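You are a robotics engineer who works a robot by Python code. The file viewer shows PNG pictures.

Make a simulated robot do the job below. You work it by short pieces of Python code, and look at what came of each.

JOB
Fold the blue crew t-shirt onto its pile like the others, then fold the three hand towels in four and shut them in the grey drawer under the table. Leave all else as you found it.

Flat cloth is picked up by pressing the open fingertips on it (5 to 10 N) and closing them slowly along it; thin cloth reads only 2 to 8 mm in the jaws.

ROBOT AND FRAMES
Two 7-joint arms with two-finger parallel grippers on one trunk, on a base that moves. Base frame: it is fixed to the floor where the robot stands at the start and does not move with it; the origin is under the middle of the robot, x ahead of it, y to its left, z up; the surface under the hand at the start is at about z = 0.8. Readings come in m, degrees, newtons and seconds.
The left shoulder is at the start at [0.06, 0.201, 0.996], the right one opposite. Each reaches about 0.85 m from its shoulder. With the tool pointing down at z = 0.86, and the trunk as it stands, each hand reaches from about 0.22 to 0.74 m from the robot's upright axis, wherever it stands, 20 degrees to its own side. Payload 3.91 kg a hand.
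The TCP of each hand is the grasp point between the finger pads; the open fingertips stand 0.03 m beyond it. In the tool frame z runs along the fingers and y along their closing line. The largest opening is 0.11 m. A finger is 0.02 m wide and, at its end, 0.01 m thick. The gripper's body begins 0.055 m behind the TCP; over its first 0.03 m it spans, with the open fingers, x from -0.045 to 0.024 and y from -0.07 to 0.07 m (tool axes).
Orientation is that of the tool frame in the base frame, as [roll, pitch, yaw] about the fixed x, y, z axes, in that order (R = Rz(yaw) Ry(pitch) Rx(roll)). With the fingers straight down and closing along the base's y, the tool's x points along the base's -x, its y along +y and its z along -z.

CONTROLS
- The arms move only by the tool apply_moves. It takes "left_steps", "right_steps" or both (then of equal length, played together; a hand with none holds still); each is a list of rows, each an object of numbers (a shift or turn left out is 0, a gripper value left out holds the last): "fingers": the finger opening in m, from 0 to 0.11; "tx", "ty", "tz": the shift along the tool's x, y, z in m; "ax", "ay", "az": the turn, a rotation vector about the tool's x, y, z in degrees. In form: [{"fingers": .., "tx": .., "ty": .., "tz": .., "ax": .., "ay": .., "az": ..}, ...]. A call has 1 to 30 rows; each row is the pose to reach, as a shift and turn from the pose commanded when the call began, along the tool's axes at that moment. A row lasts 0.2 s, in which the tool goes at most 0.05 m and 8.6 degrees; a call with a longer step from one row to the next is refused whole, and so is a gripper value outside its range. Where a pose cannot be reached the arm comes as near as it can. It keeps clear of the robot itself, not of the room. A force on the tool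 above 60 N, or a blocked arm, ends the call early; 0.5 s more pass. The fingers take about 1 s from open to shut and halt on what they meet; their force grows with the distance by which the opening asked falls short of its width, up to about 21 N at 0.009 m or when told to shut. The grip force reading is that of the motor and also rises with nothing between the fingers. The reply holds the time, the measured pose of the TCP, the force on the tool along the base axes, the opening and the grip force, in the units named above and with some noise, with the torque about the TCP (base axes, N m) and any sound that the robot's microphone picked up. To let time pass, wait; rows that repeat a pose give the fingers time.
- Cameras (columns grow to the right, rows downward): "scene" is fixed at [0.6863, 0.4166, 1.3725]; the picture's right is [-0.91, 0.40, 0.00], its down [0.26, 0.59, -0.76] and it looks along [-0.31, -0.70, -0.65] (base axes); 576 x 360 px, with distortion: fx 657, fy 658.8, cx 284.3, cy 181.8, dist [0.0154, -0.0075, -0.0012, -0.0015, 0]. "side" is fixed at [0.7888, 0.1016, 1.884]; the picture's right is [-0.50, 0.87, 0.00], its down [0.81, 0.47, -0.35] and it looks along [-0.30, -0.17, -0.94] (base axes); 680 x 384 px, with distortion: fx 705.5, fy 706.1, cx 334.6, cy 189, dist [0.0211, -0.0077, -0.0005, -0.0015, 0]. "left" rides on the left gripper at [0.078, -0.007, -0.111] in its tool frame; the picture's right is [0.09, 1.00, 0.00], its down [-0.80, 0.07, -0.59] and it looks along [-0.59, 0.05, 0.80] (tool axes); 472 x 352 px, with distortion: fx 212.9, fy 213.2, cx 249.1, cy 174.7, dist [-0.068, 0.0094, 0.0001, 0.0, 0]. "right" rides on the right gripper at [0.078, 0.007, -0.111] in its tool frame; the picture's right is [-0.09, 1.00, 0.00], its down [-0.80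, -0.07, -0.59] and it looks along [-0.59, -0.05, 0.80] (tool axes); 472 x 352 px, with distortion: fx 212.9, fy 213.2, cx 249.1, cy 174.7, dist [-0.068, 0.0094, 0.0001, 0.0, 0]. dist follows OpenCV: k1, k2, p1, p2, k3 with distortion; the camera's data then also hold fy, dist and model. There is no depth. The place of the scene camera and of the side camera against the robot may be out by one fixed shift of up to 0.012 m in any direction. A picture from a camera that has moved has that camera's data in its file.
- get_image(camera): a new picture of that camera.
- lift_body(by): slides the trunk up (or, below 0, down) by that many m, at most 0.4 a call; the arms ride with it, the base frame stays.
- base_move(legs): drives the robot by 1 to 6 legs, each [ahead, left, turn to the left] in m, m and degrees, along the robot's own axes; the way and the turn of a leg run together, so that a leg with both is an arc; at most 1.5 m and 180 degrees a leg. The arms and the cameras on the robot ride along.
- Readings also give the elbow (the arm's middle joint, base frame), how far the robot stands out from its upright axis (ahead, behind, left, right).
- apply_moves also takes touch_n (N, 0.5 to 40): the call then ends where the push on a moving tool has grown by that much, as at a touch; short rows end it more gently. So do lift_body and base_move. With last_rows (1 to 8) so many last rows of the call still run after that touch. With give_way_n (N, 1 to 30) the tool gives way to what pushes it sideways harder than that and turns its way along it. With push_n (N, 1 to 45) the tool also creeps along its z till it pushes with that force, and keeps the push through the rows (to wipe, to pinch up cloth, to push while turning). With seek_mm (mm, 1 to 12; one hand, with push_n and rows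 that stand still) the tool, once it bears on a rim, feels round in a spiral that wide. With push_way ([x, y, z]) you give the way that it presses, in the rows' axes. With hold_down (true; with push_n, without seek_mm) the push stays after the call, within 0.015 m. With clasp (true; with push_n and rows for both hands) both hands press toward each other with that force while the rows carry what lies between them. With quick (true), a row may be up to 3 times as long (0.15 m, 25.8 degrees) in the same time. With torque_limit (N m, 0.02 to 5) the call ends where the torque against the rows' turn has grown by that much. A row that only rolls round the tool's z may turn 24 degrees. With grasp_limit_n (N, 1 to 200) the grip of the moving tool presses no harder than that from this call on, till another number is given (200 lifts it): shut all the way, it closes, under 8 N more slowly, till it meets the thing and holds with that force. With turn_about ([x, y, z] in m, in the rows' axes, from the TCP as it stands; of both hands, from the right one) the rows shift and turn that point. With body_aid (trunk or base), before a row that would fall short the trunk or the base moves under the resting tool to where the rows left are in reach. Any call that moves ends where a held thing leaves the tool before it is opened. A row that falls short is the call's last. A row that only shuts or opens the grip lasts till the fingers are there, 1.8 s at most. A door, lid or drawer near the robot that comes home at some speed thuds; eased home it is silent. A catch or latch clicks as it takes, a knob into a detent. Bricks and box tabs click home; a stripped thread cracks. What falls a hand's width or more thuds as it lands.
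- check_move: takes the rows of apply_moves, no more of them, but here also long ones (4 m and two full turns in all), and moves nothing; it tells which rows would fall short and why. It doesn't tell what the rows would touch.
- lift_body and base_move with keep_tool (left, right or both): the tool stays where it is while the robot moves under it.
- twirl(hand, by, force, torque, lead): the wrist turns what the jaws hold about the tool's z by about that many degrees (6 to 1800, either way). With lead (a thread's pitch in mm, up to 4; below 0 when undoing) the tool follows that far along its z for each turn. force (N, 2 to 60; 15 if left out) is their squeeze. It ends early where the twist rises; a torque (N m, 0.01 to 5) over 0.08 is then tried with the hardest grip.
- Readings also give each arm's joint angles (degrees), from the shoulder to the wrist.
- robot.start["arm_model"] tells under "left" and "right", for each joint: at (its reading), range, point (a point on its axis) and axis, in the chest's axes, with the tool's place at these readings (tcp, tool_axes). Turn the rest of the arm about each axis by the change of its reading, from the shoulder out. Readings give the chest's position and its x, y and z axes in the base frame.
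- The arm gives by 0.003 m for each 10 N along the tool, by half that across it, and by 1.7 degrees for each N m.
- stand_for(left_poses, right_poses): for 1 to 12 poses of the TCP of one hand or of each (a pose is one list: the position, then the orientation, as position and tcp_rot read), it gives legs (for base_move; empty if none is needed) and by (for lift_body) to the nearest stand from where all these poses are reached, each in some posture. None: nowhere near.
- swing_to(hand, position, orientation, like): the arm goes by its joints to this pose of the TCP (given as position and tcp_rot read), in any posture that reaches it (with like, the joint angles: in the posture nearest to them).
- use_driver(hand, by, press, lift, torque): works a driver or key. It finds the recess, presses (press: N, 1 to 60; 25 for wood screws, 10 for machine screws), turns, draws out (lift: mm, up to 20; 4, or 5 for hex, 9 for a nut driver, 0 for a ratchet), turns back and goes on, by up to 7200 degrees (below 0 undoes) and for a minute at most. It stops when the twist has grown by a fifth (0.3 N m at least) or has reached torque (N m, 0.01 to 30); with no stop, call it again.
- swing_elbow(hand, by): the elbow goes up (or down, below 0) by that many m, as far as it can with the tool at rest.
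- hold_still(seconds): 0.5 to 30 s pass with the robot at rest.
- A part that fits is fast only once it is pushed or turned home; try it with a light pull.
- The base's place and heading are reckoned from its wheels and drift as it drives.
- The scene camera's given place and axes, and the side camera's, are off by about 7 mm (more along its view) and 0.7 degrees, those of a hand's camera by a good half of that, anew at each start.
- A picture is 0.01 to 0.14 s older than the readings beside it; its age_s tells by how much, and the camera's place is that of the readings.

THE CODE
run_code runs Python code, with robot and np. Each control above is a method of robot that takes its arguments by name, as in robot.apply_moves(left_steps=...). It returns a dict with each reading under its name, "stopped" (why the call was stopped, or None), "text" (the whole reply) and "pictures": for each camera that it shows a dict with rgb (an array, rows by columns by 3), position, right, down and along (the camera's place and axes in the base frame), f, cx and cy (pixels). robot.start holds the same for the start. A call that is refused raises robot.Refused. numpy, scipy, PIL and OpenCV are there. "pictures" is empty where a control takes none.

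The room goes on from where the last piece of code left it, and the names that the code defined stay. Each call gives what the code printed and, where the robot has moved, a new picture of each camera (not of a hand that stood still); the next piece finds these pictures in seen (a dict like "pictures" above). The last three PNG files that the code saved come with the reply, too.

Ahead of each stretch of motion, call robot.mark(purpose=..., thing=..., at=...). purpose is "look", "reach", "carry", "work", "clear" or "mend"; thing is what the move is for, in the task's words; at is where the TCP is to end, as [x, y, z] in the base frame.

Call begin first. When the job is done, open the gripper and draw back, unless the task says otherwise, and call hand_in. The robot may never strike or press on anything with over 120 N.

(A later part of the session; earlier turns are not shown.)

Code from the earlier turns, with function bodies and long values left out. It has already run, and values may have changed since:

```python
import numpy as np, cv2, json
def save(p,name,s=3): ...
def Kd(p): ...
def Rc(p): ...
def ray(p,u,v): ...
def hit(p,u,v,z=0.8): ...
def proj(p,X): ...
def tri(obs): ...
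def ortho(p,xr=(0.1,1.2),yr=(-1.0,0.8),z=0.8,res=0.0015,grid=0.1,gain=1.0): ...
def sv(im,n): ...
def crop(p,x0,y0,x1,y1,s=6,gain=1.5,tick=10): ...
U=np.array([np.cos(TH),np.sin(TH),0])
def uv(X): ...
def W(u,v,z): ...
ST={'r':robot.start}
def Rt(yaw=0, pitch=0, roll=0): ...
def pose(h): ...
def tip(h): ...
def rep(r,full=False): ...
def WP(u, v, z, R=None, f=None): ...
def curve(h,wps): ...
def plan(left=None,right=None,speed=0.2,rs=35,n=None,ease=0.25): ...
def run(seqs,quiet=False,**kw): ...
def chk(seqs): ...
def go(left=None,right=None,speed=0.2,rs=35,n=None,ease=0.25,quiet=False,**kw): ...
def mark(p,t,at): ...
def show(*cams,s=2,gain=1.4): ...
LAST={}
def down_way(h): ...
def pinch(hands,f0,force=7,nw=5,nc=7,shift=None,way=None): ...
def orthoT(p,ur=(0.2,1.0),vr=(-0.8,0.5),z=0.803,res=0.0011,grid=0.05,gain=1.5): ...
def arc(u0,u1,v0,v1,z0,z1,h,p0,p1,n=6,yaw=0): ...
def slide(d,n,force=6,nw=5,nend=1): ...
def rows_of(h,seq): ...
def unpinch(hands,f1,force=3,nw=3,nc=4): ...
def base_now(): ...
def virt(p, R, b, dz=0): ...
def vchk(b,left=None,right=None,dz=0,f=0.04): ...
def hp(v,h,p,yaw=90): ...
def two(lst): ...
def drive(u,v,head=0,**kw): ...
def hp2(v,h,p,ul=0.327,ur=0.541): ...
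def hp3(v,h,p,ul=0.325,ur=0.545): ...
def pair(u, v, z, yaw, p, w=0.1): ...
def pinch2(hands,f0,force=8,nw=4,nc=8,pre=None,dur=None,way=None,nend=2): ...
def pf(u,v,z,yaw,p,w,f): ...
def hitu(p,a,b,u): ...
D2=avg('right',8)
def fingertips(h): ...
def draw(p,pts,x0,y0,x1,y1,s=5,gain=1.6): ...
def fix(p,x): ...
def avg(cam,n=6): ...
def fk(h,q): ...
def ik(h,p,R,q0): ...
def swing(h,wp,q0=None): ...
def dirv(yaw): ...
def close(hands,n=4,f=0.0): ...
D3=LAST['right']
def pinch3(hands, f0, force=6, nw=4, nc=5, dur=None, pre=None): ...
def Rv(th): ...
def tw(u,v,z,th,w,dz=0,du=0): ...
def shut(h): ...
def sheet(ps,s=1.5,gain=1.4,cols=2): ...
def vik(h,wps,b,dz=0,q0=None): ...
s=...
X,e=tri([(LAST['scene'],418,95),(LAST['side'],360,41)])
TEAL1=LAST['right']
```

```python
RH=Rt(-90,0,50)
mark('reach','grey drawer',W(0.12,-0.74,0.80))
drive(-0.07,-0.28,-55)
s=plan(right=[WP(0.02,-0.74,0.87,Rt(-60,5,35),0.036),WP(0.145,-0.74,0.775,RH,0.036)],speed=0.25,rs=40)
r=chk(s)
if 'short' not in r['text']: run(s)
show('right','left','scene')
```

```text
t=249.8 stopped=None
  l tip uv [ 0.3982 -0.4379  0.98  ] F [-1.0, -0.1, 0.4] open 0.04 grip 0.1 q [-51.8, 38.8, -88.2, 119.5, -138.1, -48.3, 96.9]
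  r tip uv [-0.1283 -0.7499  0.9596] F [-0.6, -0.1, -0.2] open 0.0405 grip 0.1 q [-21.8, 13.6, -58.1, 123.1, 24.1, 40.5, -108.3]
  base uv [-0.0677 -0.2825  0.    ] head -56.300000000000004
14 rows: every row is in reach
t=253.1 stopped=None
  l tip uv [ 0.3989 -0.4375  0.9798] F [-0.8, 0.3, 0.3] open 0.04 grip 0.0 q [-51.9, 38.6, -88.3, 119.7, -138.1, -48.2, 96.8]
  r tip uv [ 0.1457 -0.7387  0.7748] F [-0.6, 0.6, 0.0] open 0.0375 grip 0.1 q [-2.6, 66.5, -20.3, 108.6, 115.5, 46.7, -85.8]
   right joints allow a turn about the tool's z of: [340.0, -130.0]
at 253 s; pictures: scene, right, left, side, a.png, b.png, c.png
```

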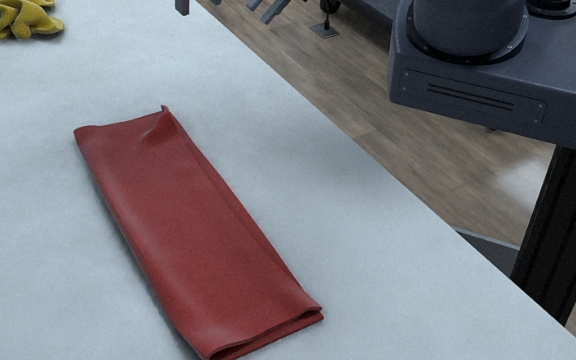

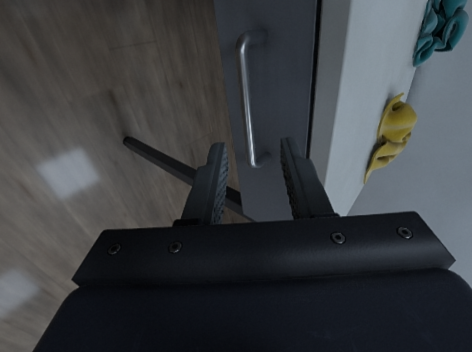

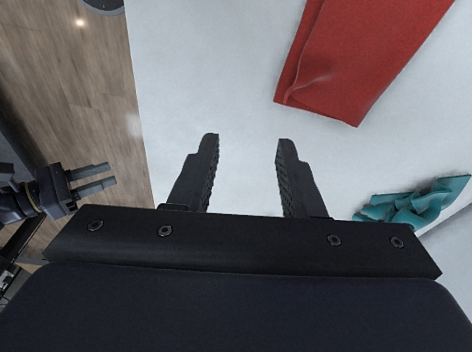

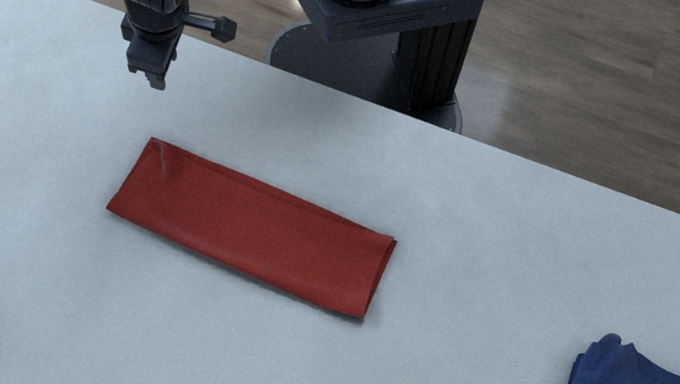

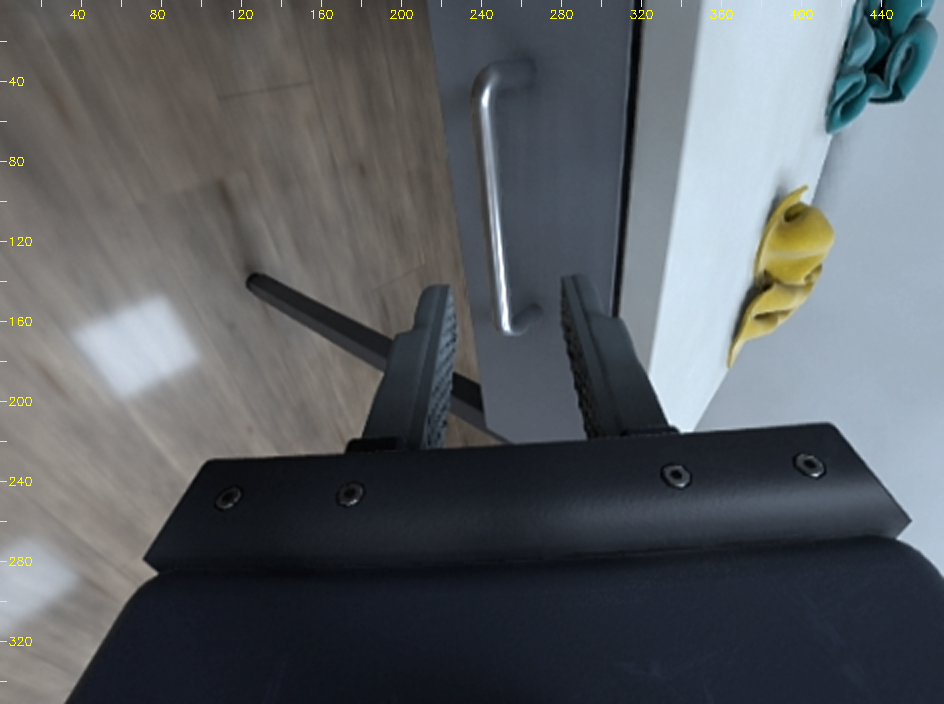

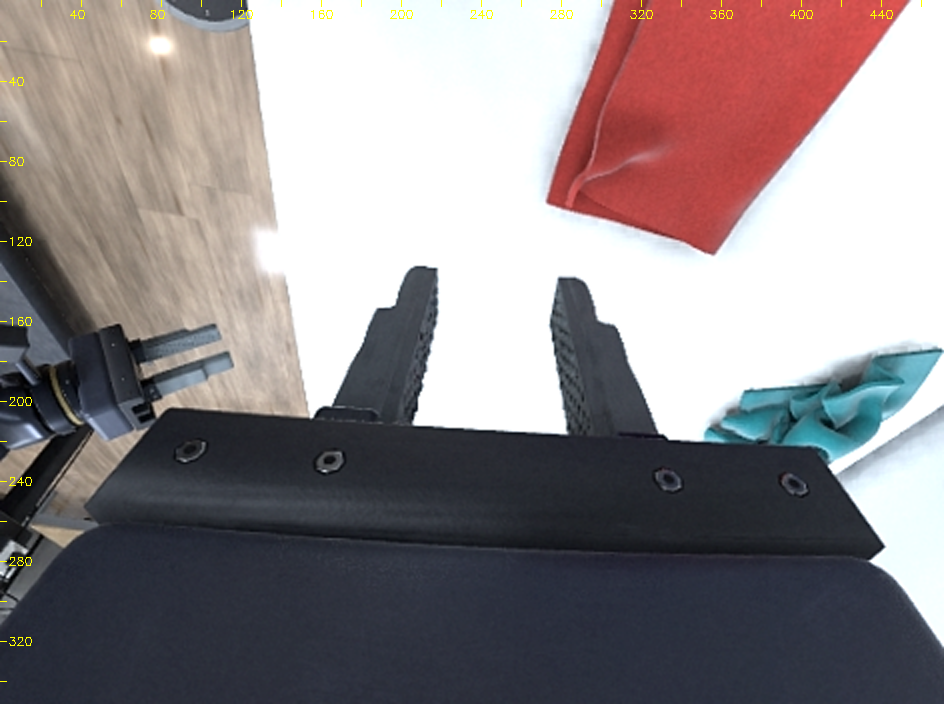

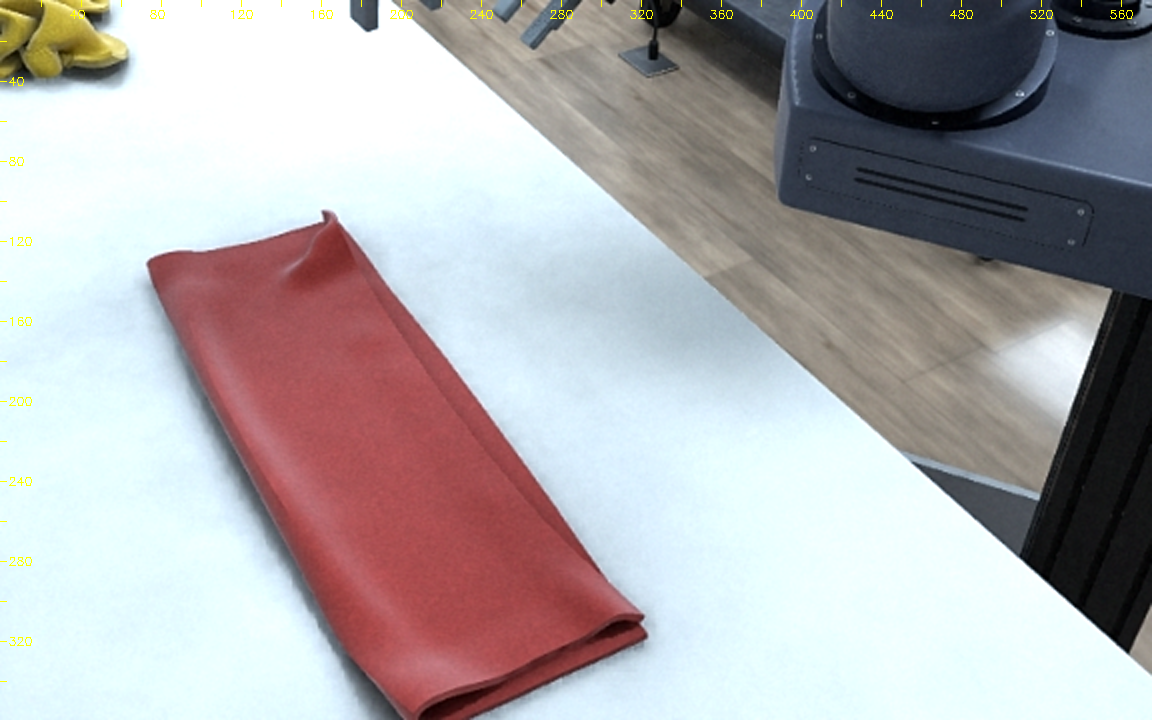

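```python
D4=LAST['right'];TEAL2=LAST['left']
for a,b in [((243,39),(154,85)),((252,162),(135,156))]:
    X,e=tri([(D4,*a),(D3,*b)]);print(uv(X),np.round(e,4))
X,e=tri([(D4,252,162),(D2,346,70)]);print('D2',uv(X),np.round(e,4))
for n,px in [('foot near',(262,35)),('foot far',(265,158)),('front top',(314,60)),('front bottom',(221,60)),('table top edge',(343,60)),('table low edge',(319,60))]:
    print(n,uv(hitu(D4,*px,0.245)),uv(hitu(D4,*px,0.255)))
print('bar',[uv(hit(D4,245,90,z)) for z in (0.70,0.71,0.72,0.73)])
sv(crop(D4,200,10,360,200,6,1.8),'a.png')
```

```text
[ 0.2102 -0.6743  0.7226] [0.0031 0.0031]
[ 0.2115 -0.8099  0.7178] [0.0024 0.0024]
D2 [ 0.2062 -0.8033  0.7217] [0.0005 0.0005]
foot near [ 0.245  -0.6713  0.716 ] [ 0.255  -0.6718  0.7083]
foot far [ 0.245  -0.8216  0.7112] [ 0.255  -0.8296  0.7033]
front top [ 0.245  -0.6933  0.7749] [ 0.255  -0.6949  0.7702]
front bottom [ 0.245  -0.6961  0.649 ] [ 0.255  -0.6979  0.638 ]
table top edge [ 0.245  -0.6922  0.8017] [ 0.255  -0.6938  0.7983]
table low edge [ 0.245  -0.6931  0.7799] [ 0.255  -0.6948  0.7753]
bar [array([ 0.2288, -0.7245,  0.7   ]), array([ 0.2179, -0.7207,  0.71  ]), array([ 0.207, -0.717,  0.72 ]), array([ 0.1961, -0.7132,  0.73  ])]
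at 253 s; pictures: a.png
```

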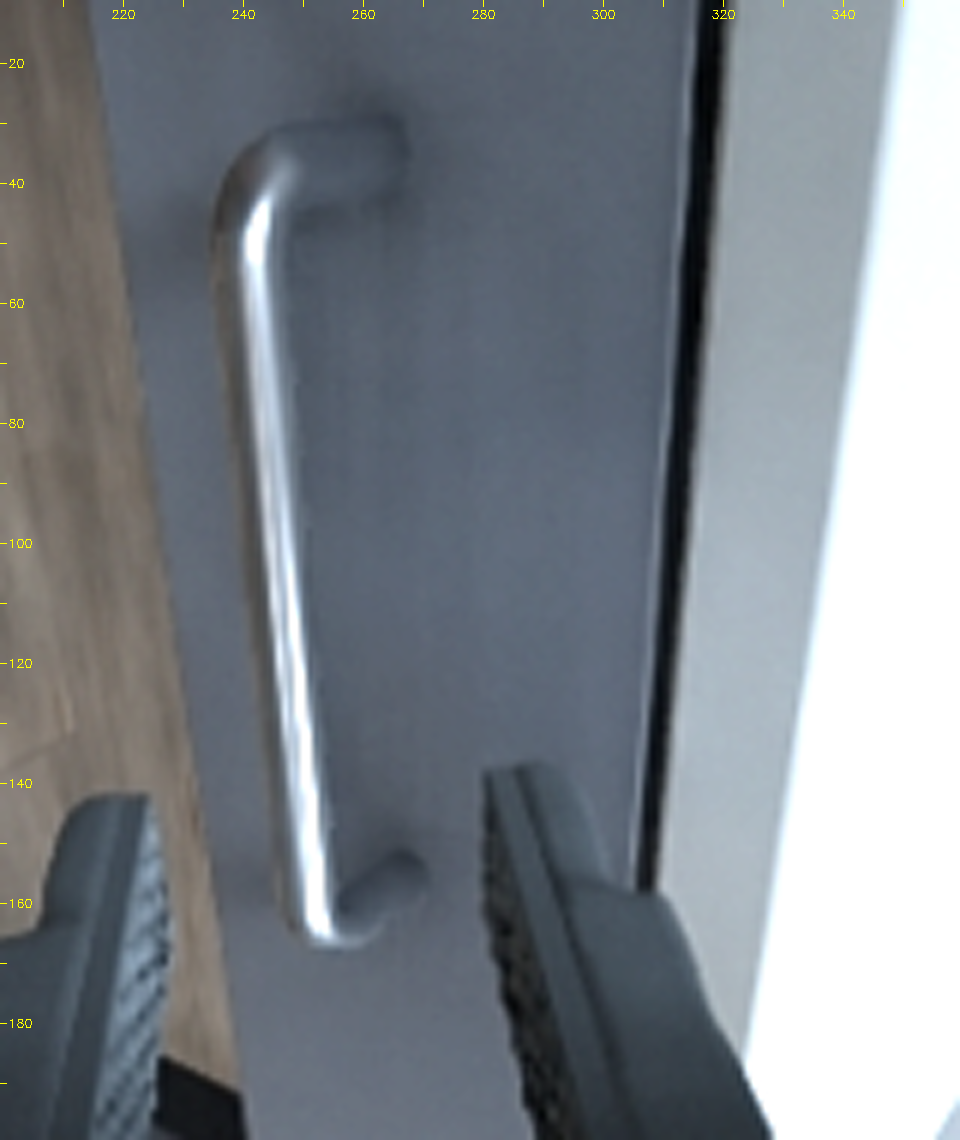

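```python
tz=RH[:,2];bar=W(0.211,-0.742,0.716)
mark('reach','grey drawer',bar-0.015*tz)
go(right=[(bar-0.02*tz,RH,0.032),(bar+0.015*tz,RH,0.028)],speed=0.09)
shut('right')
if 0.005<ST['r']['right_opening']<0.016:
    mark('work','grey drawer',bar-0.015*tz-0.22*U)
    t=tip('right')
    go(right=[(t-0.22*U,None,None)],speed=0.12,give_way_n=8)
show('right','left','scene',gain=1.2)
```

```text
t=254.9 stopped=None
  l tip uv [ 0.3993 -0.4376  0.9797] F [-0.7, 0.2, 0.4] open 0.04 grip 0.0 q [-51.9, 38.6, -88.3, 119.7, -138.1, -48.2, 96.8]
  r tip uv [ 0.2229 -0.7429  0.7062] F [-0.5, 0.3, -0.2] open 0.0285 grip 0.0 q [-4.8, 81.1, -15.8, 91.2, 121.1, 41.4, -83.6]
   right joints allow a turn about the tool's z of: [340.0, -130.0]
t=255.7 stopped=None
  l tip uv [ 0.3991 -0.4377  0.9798] F [-0.7, 0.2, 0.4] open 0.04 grip 0.0 q [-52.0, 38.6, -88.4, 119.7, -138.2, -48.2, 96.8]
  r tip uv [ 0.221  -0.7429  0.7049] F [-2.7, -0.1, -0.2] open 0.0118 grip 20.5 q [-4.8, 81.1, -15.9, 91.3, 121.0, 41.3, -83.6]
   right joints allow a turn about the tool's z of: [340.0, -130.0]
t=258.4 stopped=None
  l tip uv [ 0.3988 -0.4379  0.9799] F [-0.6, 0.0, 0.2] open 0.04 grip 0.2 q [-51.9, 38.6, -88.3, 119.8, -138.1, -48.1, 96.8]
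  r tip uv [ 0.0039 -0.7436  0.7053] F [3.3, -3.0, -0.3] open 0.012 grip 21.3 q [16.0, 74.5, -29.2, 106.9, 105.5, 61.6, -96.9]
   right joints allow a turn about the tool's z of: [270.0, -100.0]
at 258 s; pictures: scene, right, side, a.png, b.png, c.png
```

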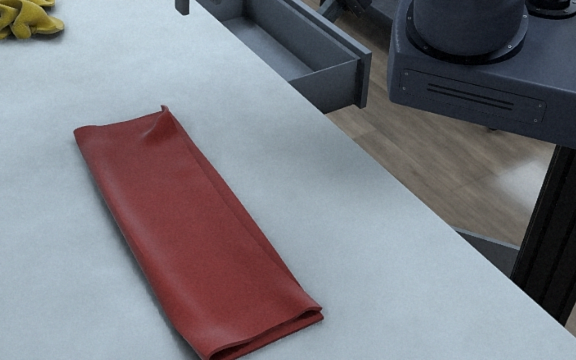

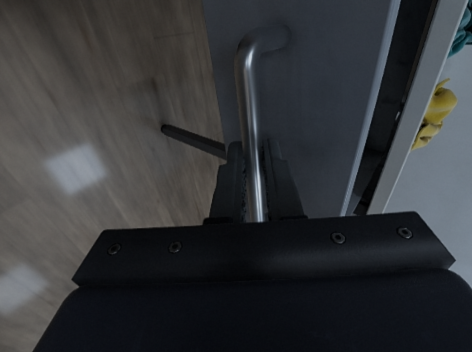

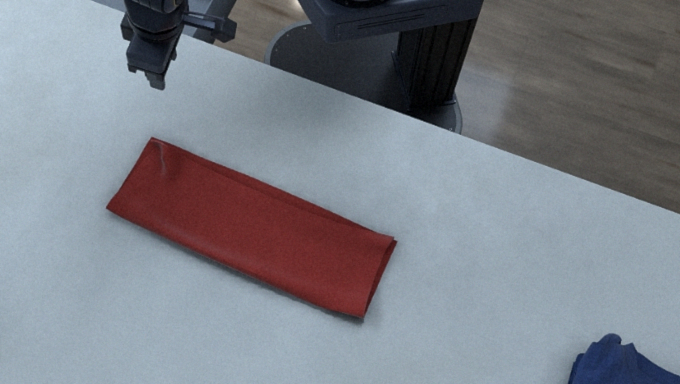

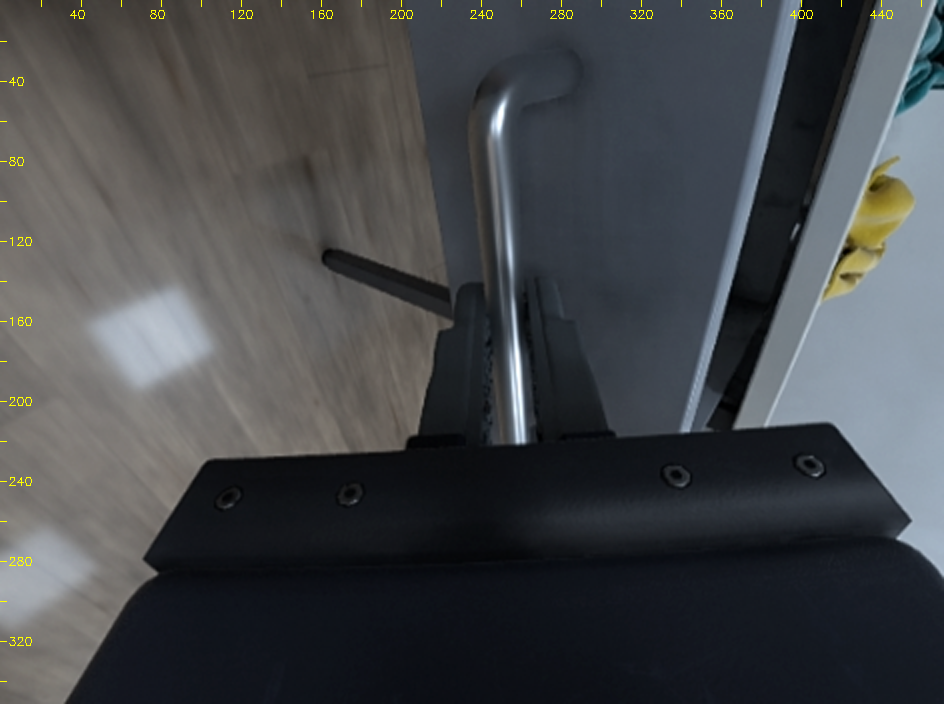

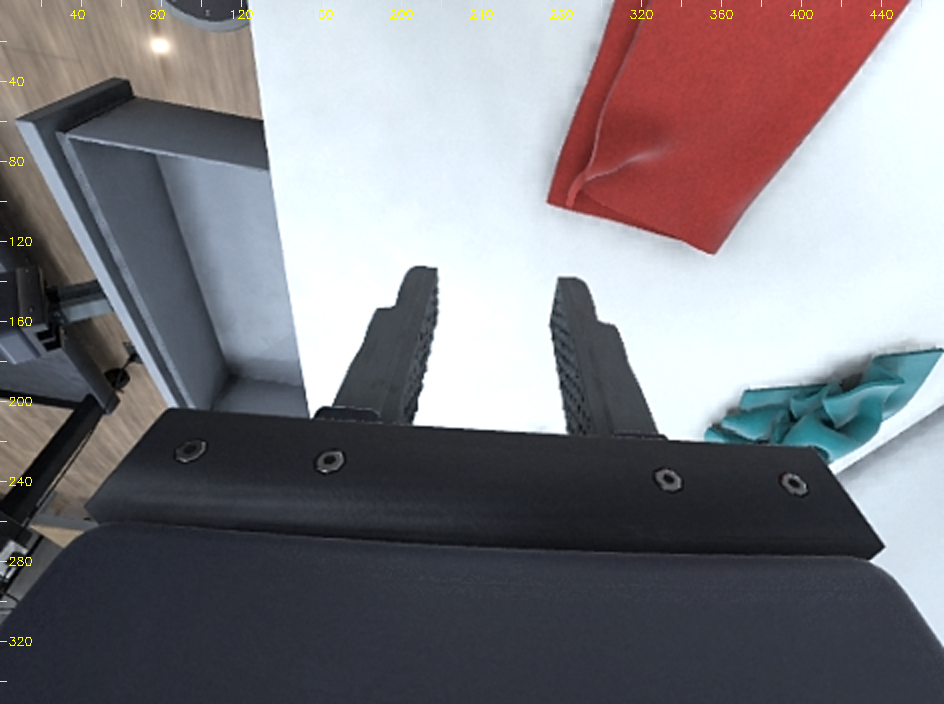

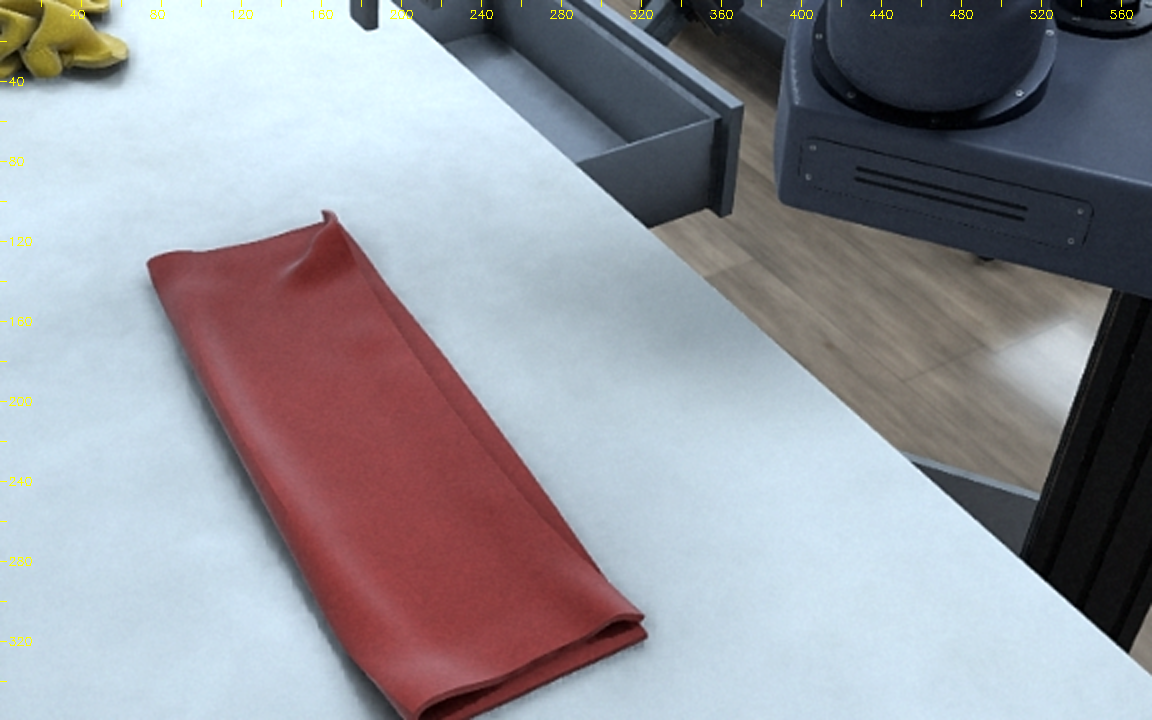

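```python
t=tip('right');s=plan(right=[(t-0.16*U,None,None)],speed=0.06,ease=0.05);r=chk(s)
mark('work','grey drawer',pose('right')[0]-0.16*U)
if 'short' not in r['text']: run(s,touch_n=7,give_way_n=8)
show('left','scene',gain=1.2)
```

```text
14 rows: every row is in reach
t=264.9 stopped=stopped in row 14 (right hand): the force on the tool changed by as much as was asked; the commanded pose now lies on the row's line, as far along as the tool got
  l tip uv [ 0.3979 -0.4381  0.9801] F [-0.6, 0.0, 0.3] open 0.04 grip 0.1 q [-51.9, 38.6, -88.3, 119.7, -138.1, -48.1, 96.8]
  r tip uv [-0.1389 -0.7441  0.7054] F [0.4, -0.5, -0.3] open 0.0118 grip 20.8 q [32.2, 72.4, -38.6, 102.7, 88.9, 72.0, -98.5]
   right joints allow a turn about the tool's z of: [270.0, -70.0] | stopped in row 14 (right hand): the force on the tool changed by as much as was asked; the commanded pose now lies on the row's line, as far along as the tool got
  ! right off by 0.017
at 265 s; pictures: scene, right, side, a.png, b.png
```

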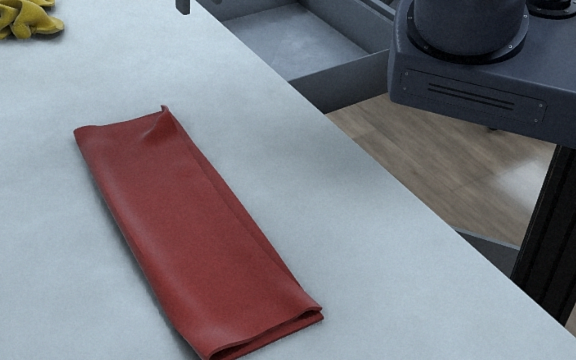

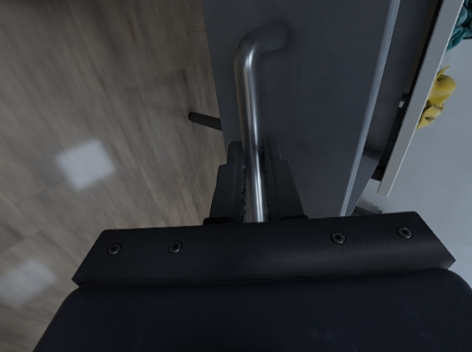

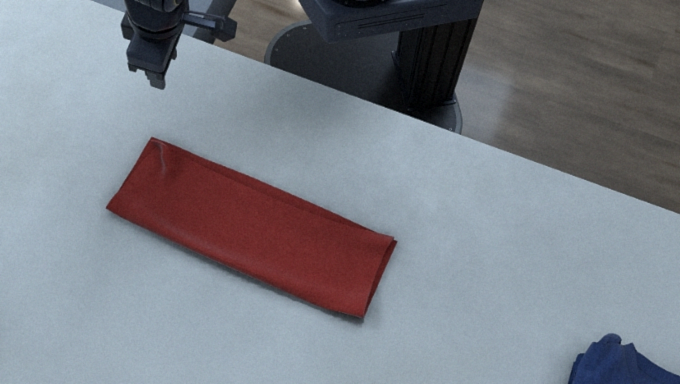

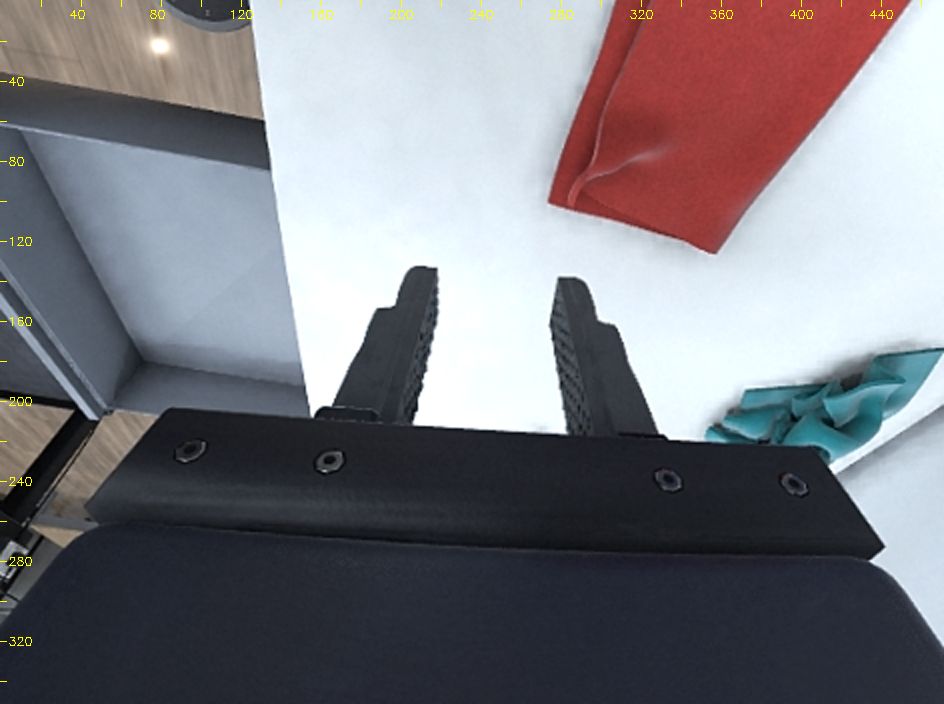

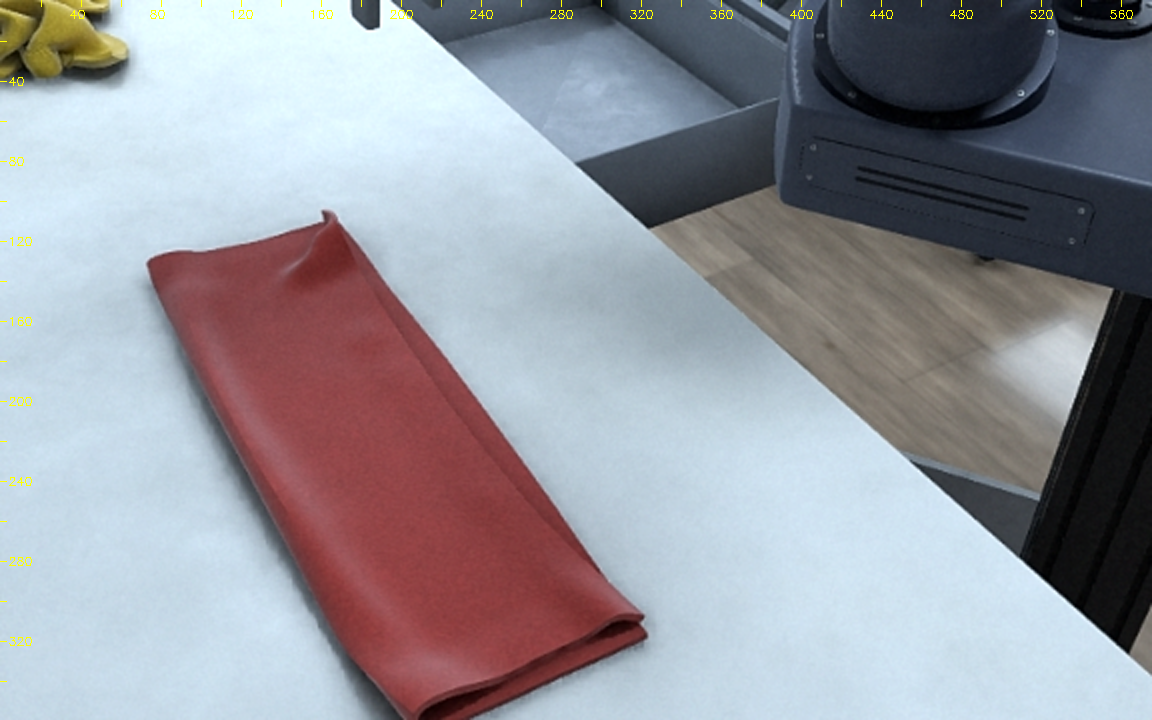

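```python
Lc=LAST['left']
print('corner by left cam',uv(hit(Lc,273,100.5,0.803)),'by side',uv(hit(avg('side',2),151.5,137.5,0.805)))
print('drawer floor corner',uv(hitu(Lc,71,180,-0.095)),uv(hit(Lc,71,180,0.655)),'wall top far',uv(hitu(Lc,53,205,-0.095)))
t=tip('right');tz=pose('right')[1][:,2]
mark('clear','grey drawer',W(-0.19,-0.78,0.96))
go(right=[(t,None,0.03)],n=2,quiet=True)
s=plan(right=[(t-0.04*tz,None,0.04),WP(-0.2,-0.76,0.82,Rt(-70,3,35),0.07),WP(-0.18,-0.78,0.93,Rt(-10,18,0),0.1)],speed=0.22,rs=45);r=chk(s)
if 'short' not in r['text']: run(s)
mark('reach','red hand towel',W(0.523,-0.266,0.93))
swing('left',WP(0.523,-0.266,0.90,Rt(-1.5,0)),q0=[45,30,-10,105,-12,30,15])
show('right','left','side',gain=1.2)
```

```text
corner by left cam [ 0.4431 -0.482   0.803 ] by side [ 0.4462 -0.4827  0.805 ]
drawer floor corner [-0.095  -0.9689  0.6582] [-0.0984 -0.9734  0.655 ] wall top far [-0.095  -0.9718  0.7586]
14 rows: every row is in reach
t=269.3 stopped=None
  l tip uv [ 0.3987 -0.4378  0.9799] F [-0.7, 0.1, 0.1] open 0.04 grip 0.1 q [-51.7, 38.7, -88.1, 119.7, -138.0, -48.1, 96.8]
  r tip uv [-0.1793 -0.7795  0.9303] F [-0.2, 0.1, -0.1] open 0.1 grip 0.2 q [-18.8, 28.7, -72.0, 119.7, 46.9, 45.7, -128.1]
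   right joints allow a turn about the tool's z of: [320.0, -70.0]
like [ 39.  21. -10. 106. -16.  39.  18.] 0.000523806230151193
t=272.6 stopped=None
  l tip uv [ 0.5231 -0.2658  0.9003] F [-0.3, 0.3, -0.1] open 0.04 grip 0.0 q [37.7, 20.7, -11.2, 106.6, -15.0, 38.9, 17.2]
  r tip uv [-0.1788 -0.7792  0.9306] F [-0.5, 0.3, -0.2] open 0.1 grip 0.0 q [-19.0, 28.7, -72.2, 119.6, 46.7, 45.9, -127.8]
at 273 s; pictures: scene, right, left, side, a.png, b.png, c.png
```

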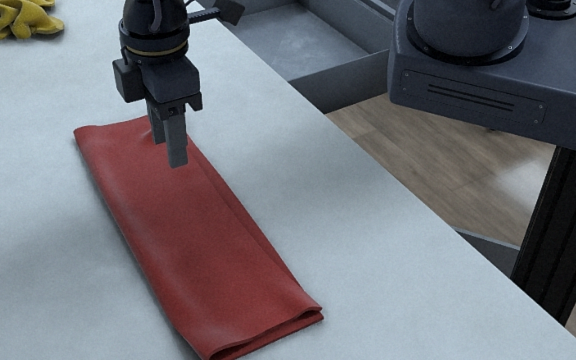

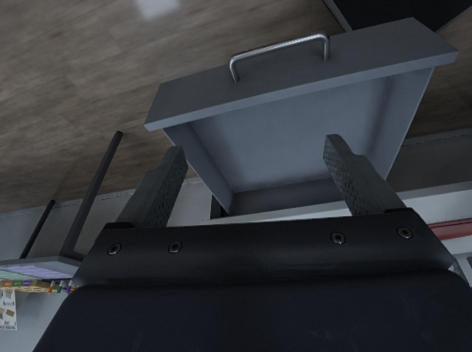

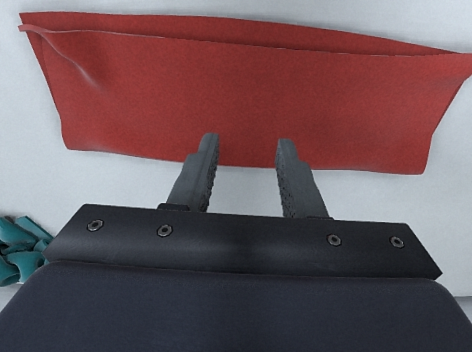

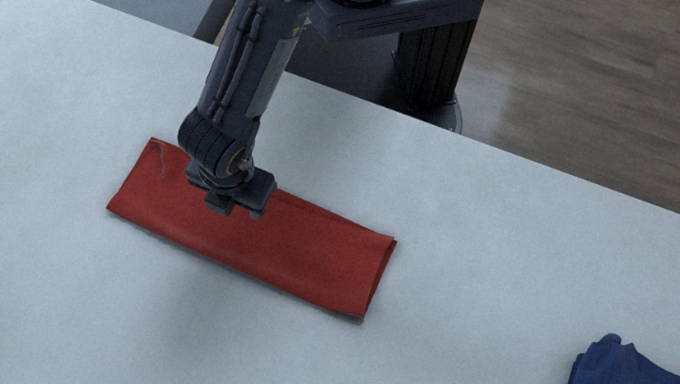

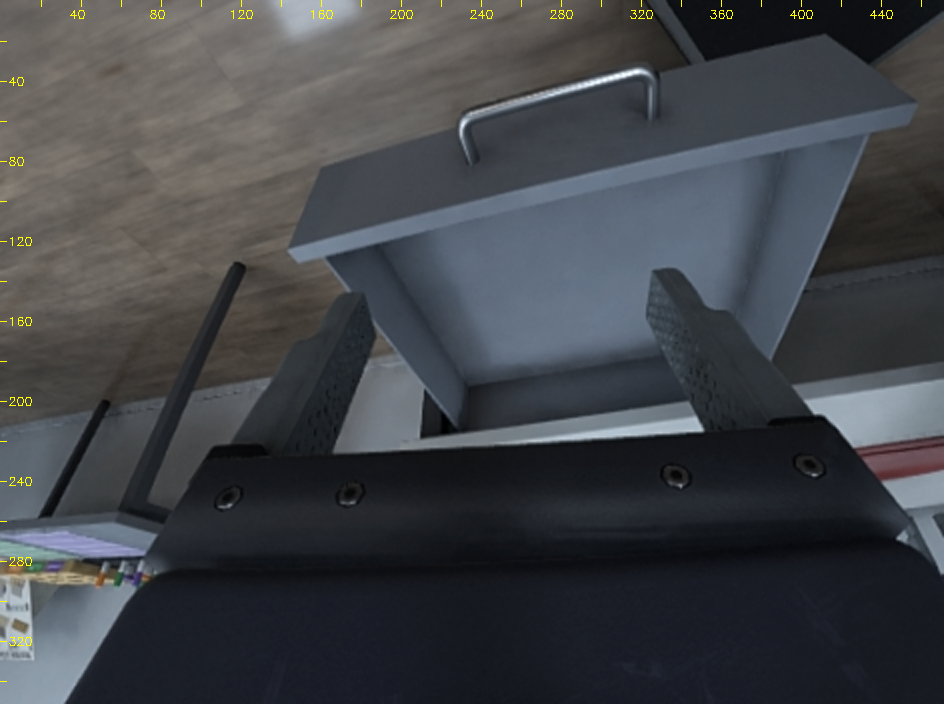

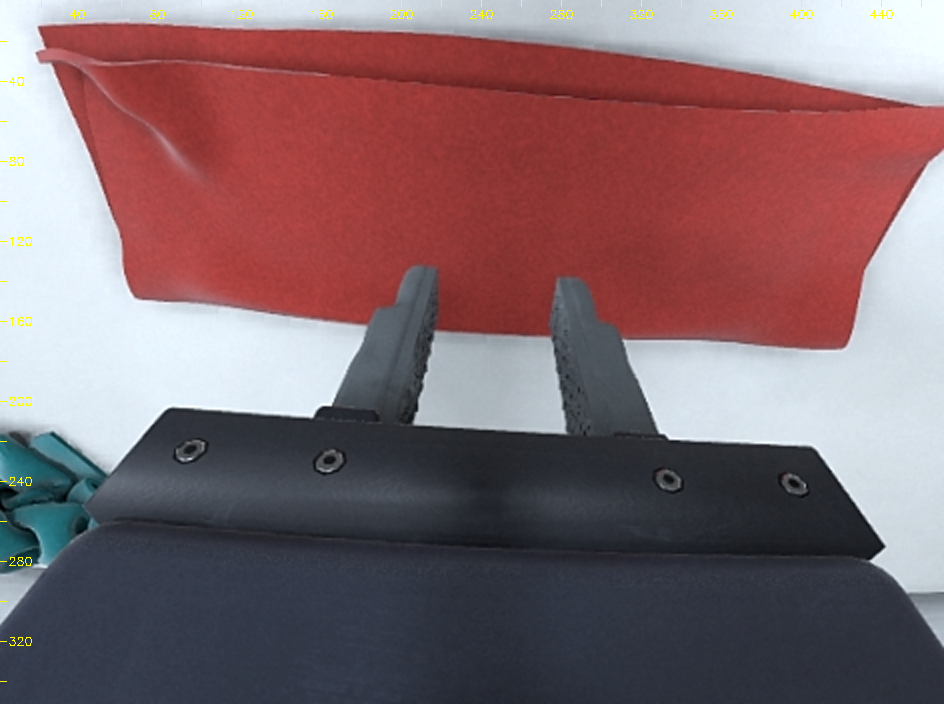

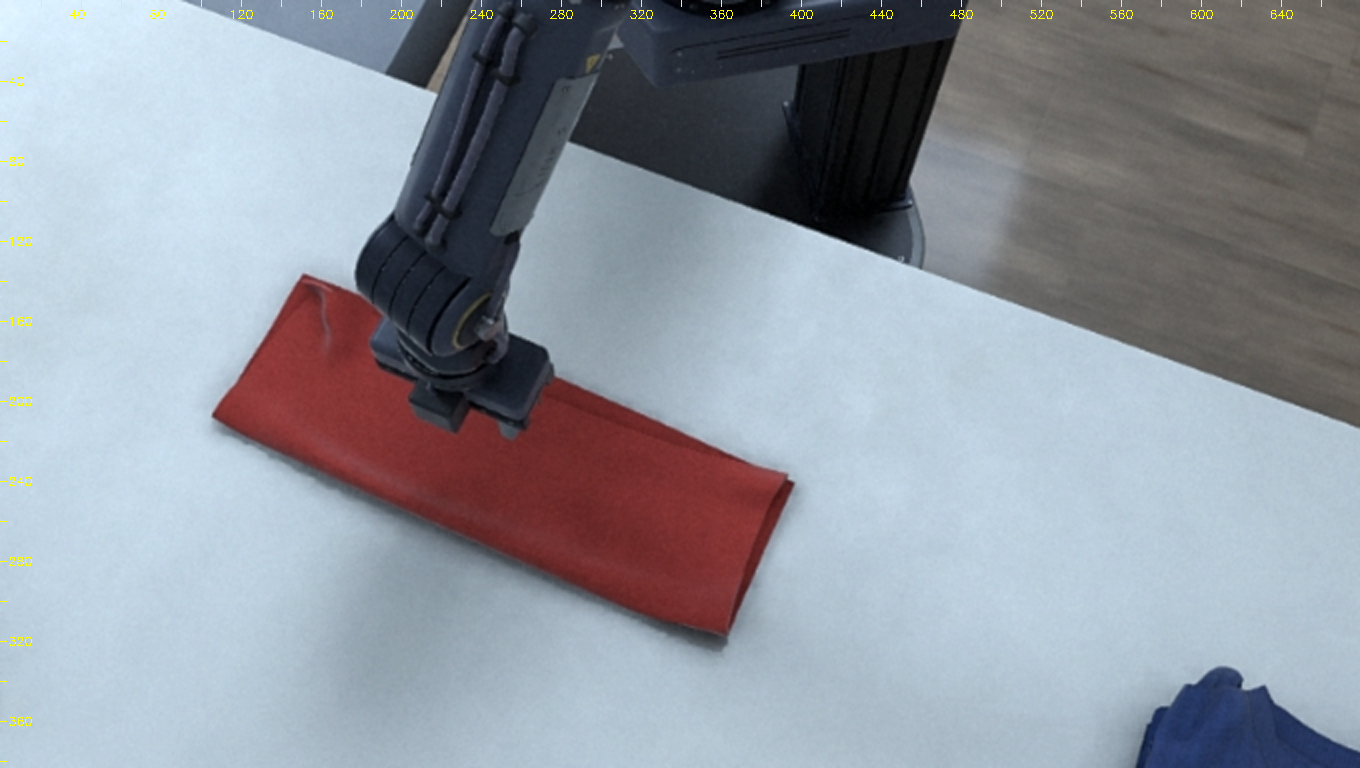

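```python
D5=LAST['right'];Lc=LAST['left']
for n,px,z in [('front top R',(144,124),0.772),('front top L',(457,51),0.772),('inner R',(150,131),0.772),('inner L',(453,61),0.772),('wall R',(163,128),0.758),('wall L',(434,66),0.758),('wall R2',(229,212),0.758),('wall L2',(386,178),0.758),('floor RB',(234,193),0.655),('floor RF',(189,122),0.655),('floor LF',(392,76),0.655),('floor L',(370,155),0.655),('floor B',(329,178),0.655)]:
    print(n,uv(hit(D5,*px,z)))
print('strip by left cam',[uv(hit(Lc,*px,z)) for px,z in [((19,13),0.803),((68,148),0.815),((423,173),0.815),((250,22),0.803),((250,167),0.812)]])
mark('reach','red hand towel',W(0.524,-0.266,0.845))
go(left=[WP(0.524,-0.2655,0.817,Rt(-1.5,0),0.075)],speed=0.12)
mark('work','red hand towel',W(0.524,-0.266,0.835))
pinch3(['left'],0.075,force=7,nc=7)
show('left','scene',gain=1.2)
```

```text
front top R [-0.1163 -0.9675  0.772 ]
front top L [-0.1157 -0.5138  0.772 ]
inner R [-0.1003 -0.9673  0.772 ]
inner L [-0.102  -0.5128  0.772 ]
wall R [-0.0896 -0.9526  0.758 ]
wall L [-0.0902 -0.5256  0.758 ]
wall R2 [ 0.2544 -0.951   0.758 ]
wall L2 [ 0.1991 -0.525   0.758 ]
floor RB [ 0.3167 -0.9574  0.655 ]
floor RF [-0.0141 -0.9582  0.655 ]
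floor LF [-0.0134 -0.5224  0.655 ]
floor L [ 0.2338 -0.5217  0.655 ]
floor B [ 0.3194 -0.6343  0.655 ]
strip by left cam [array([ 0.4423, -0.491 ,  0.803 ]), array([ 0.5835, -0.4926,  0.815 ]), array([ 0.5949, -0.0231,  0.815 ]), array([ 0.4446, -0.2702,  0.803 ]), array([ 0.6016, -0.2606,  0.812 ])]
t=273.8 stopped=None
  l tip uv [ 0.5239 -0.2653  0.8167] F [0.0, 0.2, 0.0] open 0.075 grip 0.0 q [40.6, 33.3, -11.8, 105.6, -14.3, 27.1, 17.2]
  r tip uv [-0.1785 -0.7791  0.9307] F [-0.3, 0.1, -0.4] open 0.1 grip 0.1 q [-19.0, 28.6, -72.2, 119.7, 46.7, 45.9, -127.8]
   left joints allow a turn about the tool's z of: [230.0, -220.0]
t=279.1 stopped=None
  l tip uv [ 0.5235 -0.2651  0.8098] F [0.4, 1.6, 7.3] open 0.0125 grip 19.3 q [40.6, 34.4, -12.1, 105.4, -14.3, 26.0, 17.4]
  r tip uv [-0.1788 -0.7793  0.9306] F [-0.4, 0.3, -0.3] open 0.1 grip 0.0 q [-19.0, 28.7, -72.2, 119.6, 46.7, 45.9, -127.8]
   left joints allow a turn about the tool's z of: [230.0, -220.0]
at 279 s; pictures: scene, left, side, a.png, b.png
```

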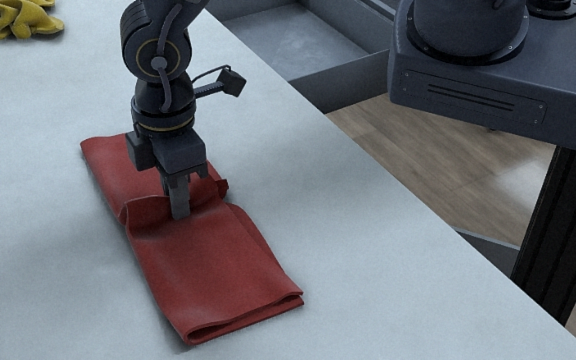

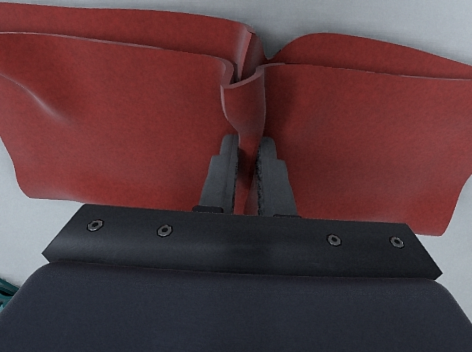

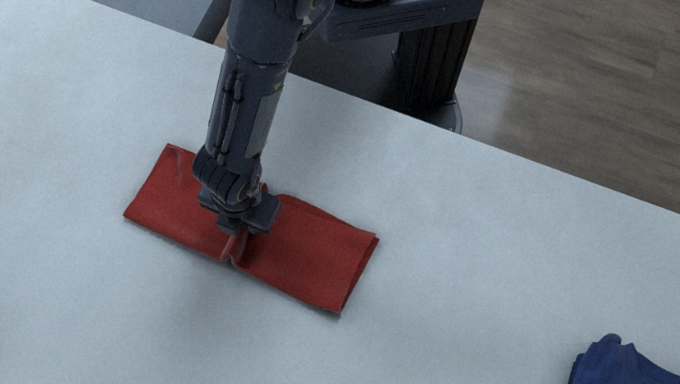

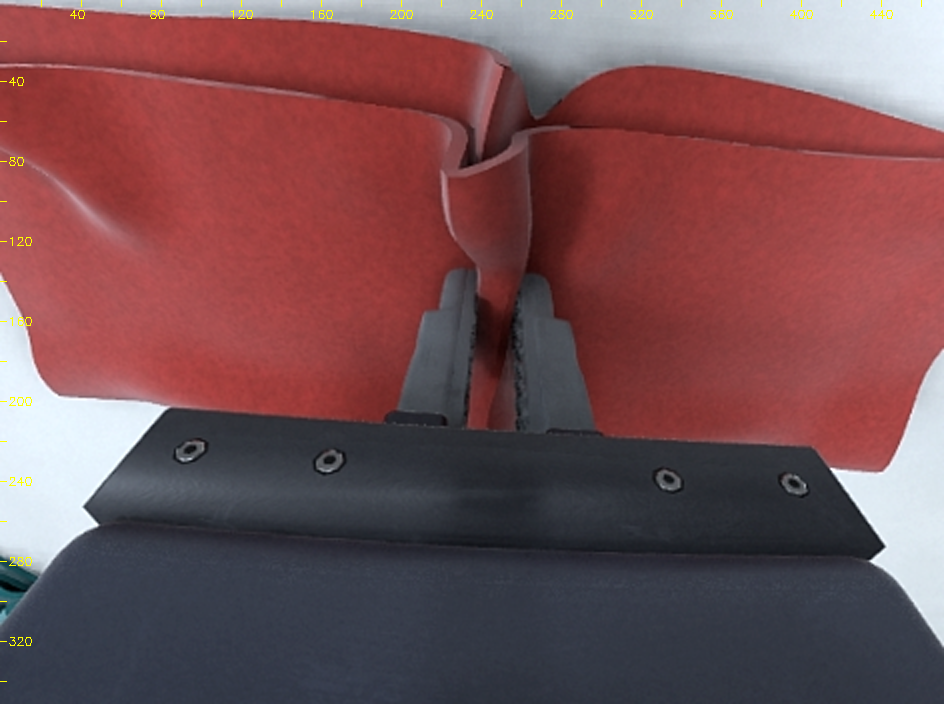

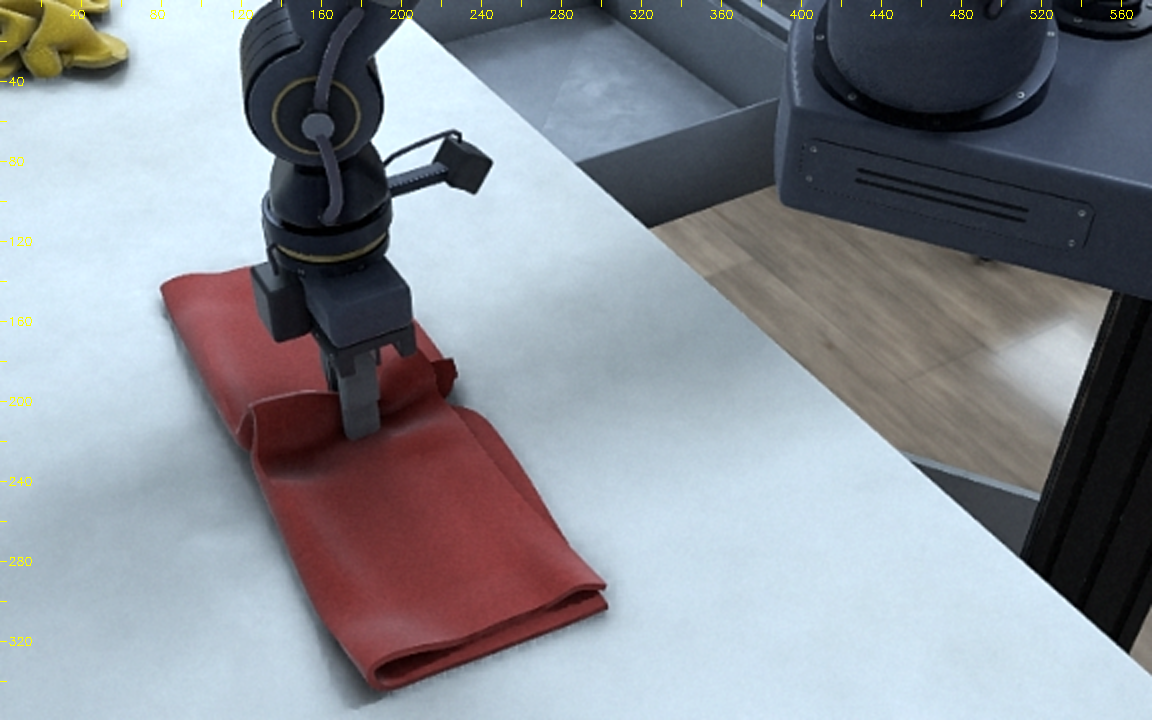

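```python
mark('work','red hand towel',W(0.51,-0.266,1.08))
go(left=[WP(0.524,-0.2655,0.93),WP(0.52,-0.2655,1.05)],speed=0.13)
show('left','scene','side',gain=1.3)
```

```text
t=282.3 stopped=None
  l tip uv [ 0.5197 -0.2644  1.0494] F [0.0, -0.2, -0.8] open 0.012 grip 18.3 q [30.3, 4.3, -11.1, 98.4, -15.6, 64.8, 18.8]
  r tip uv [-0.1786 -0.7793  0.9303] F [-0.6, 0.3, -0.3] open 0.1 grip 0.1 q [-19.0, 28.7, -72.1, 119.6, 46.8, 45.9, -127.8]
   left joints allow a turn about the tool's z of: [190.0, -150.0]
at 284 s; pictures: scene, left, side, a.png, b.png, c.png
```

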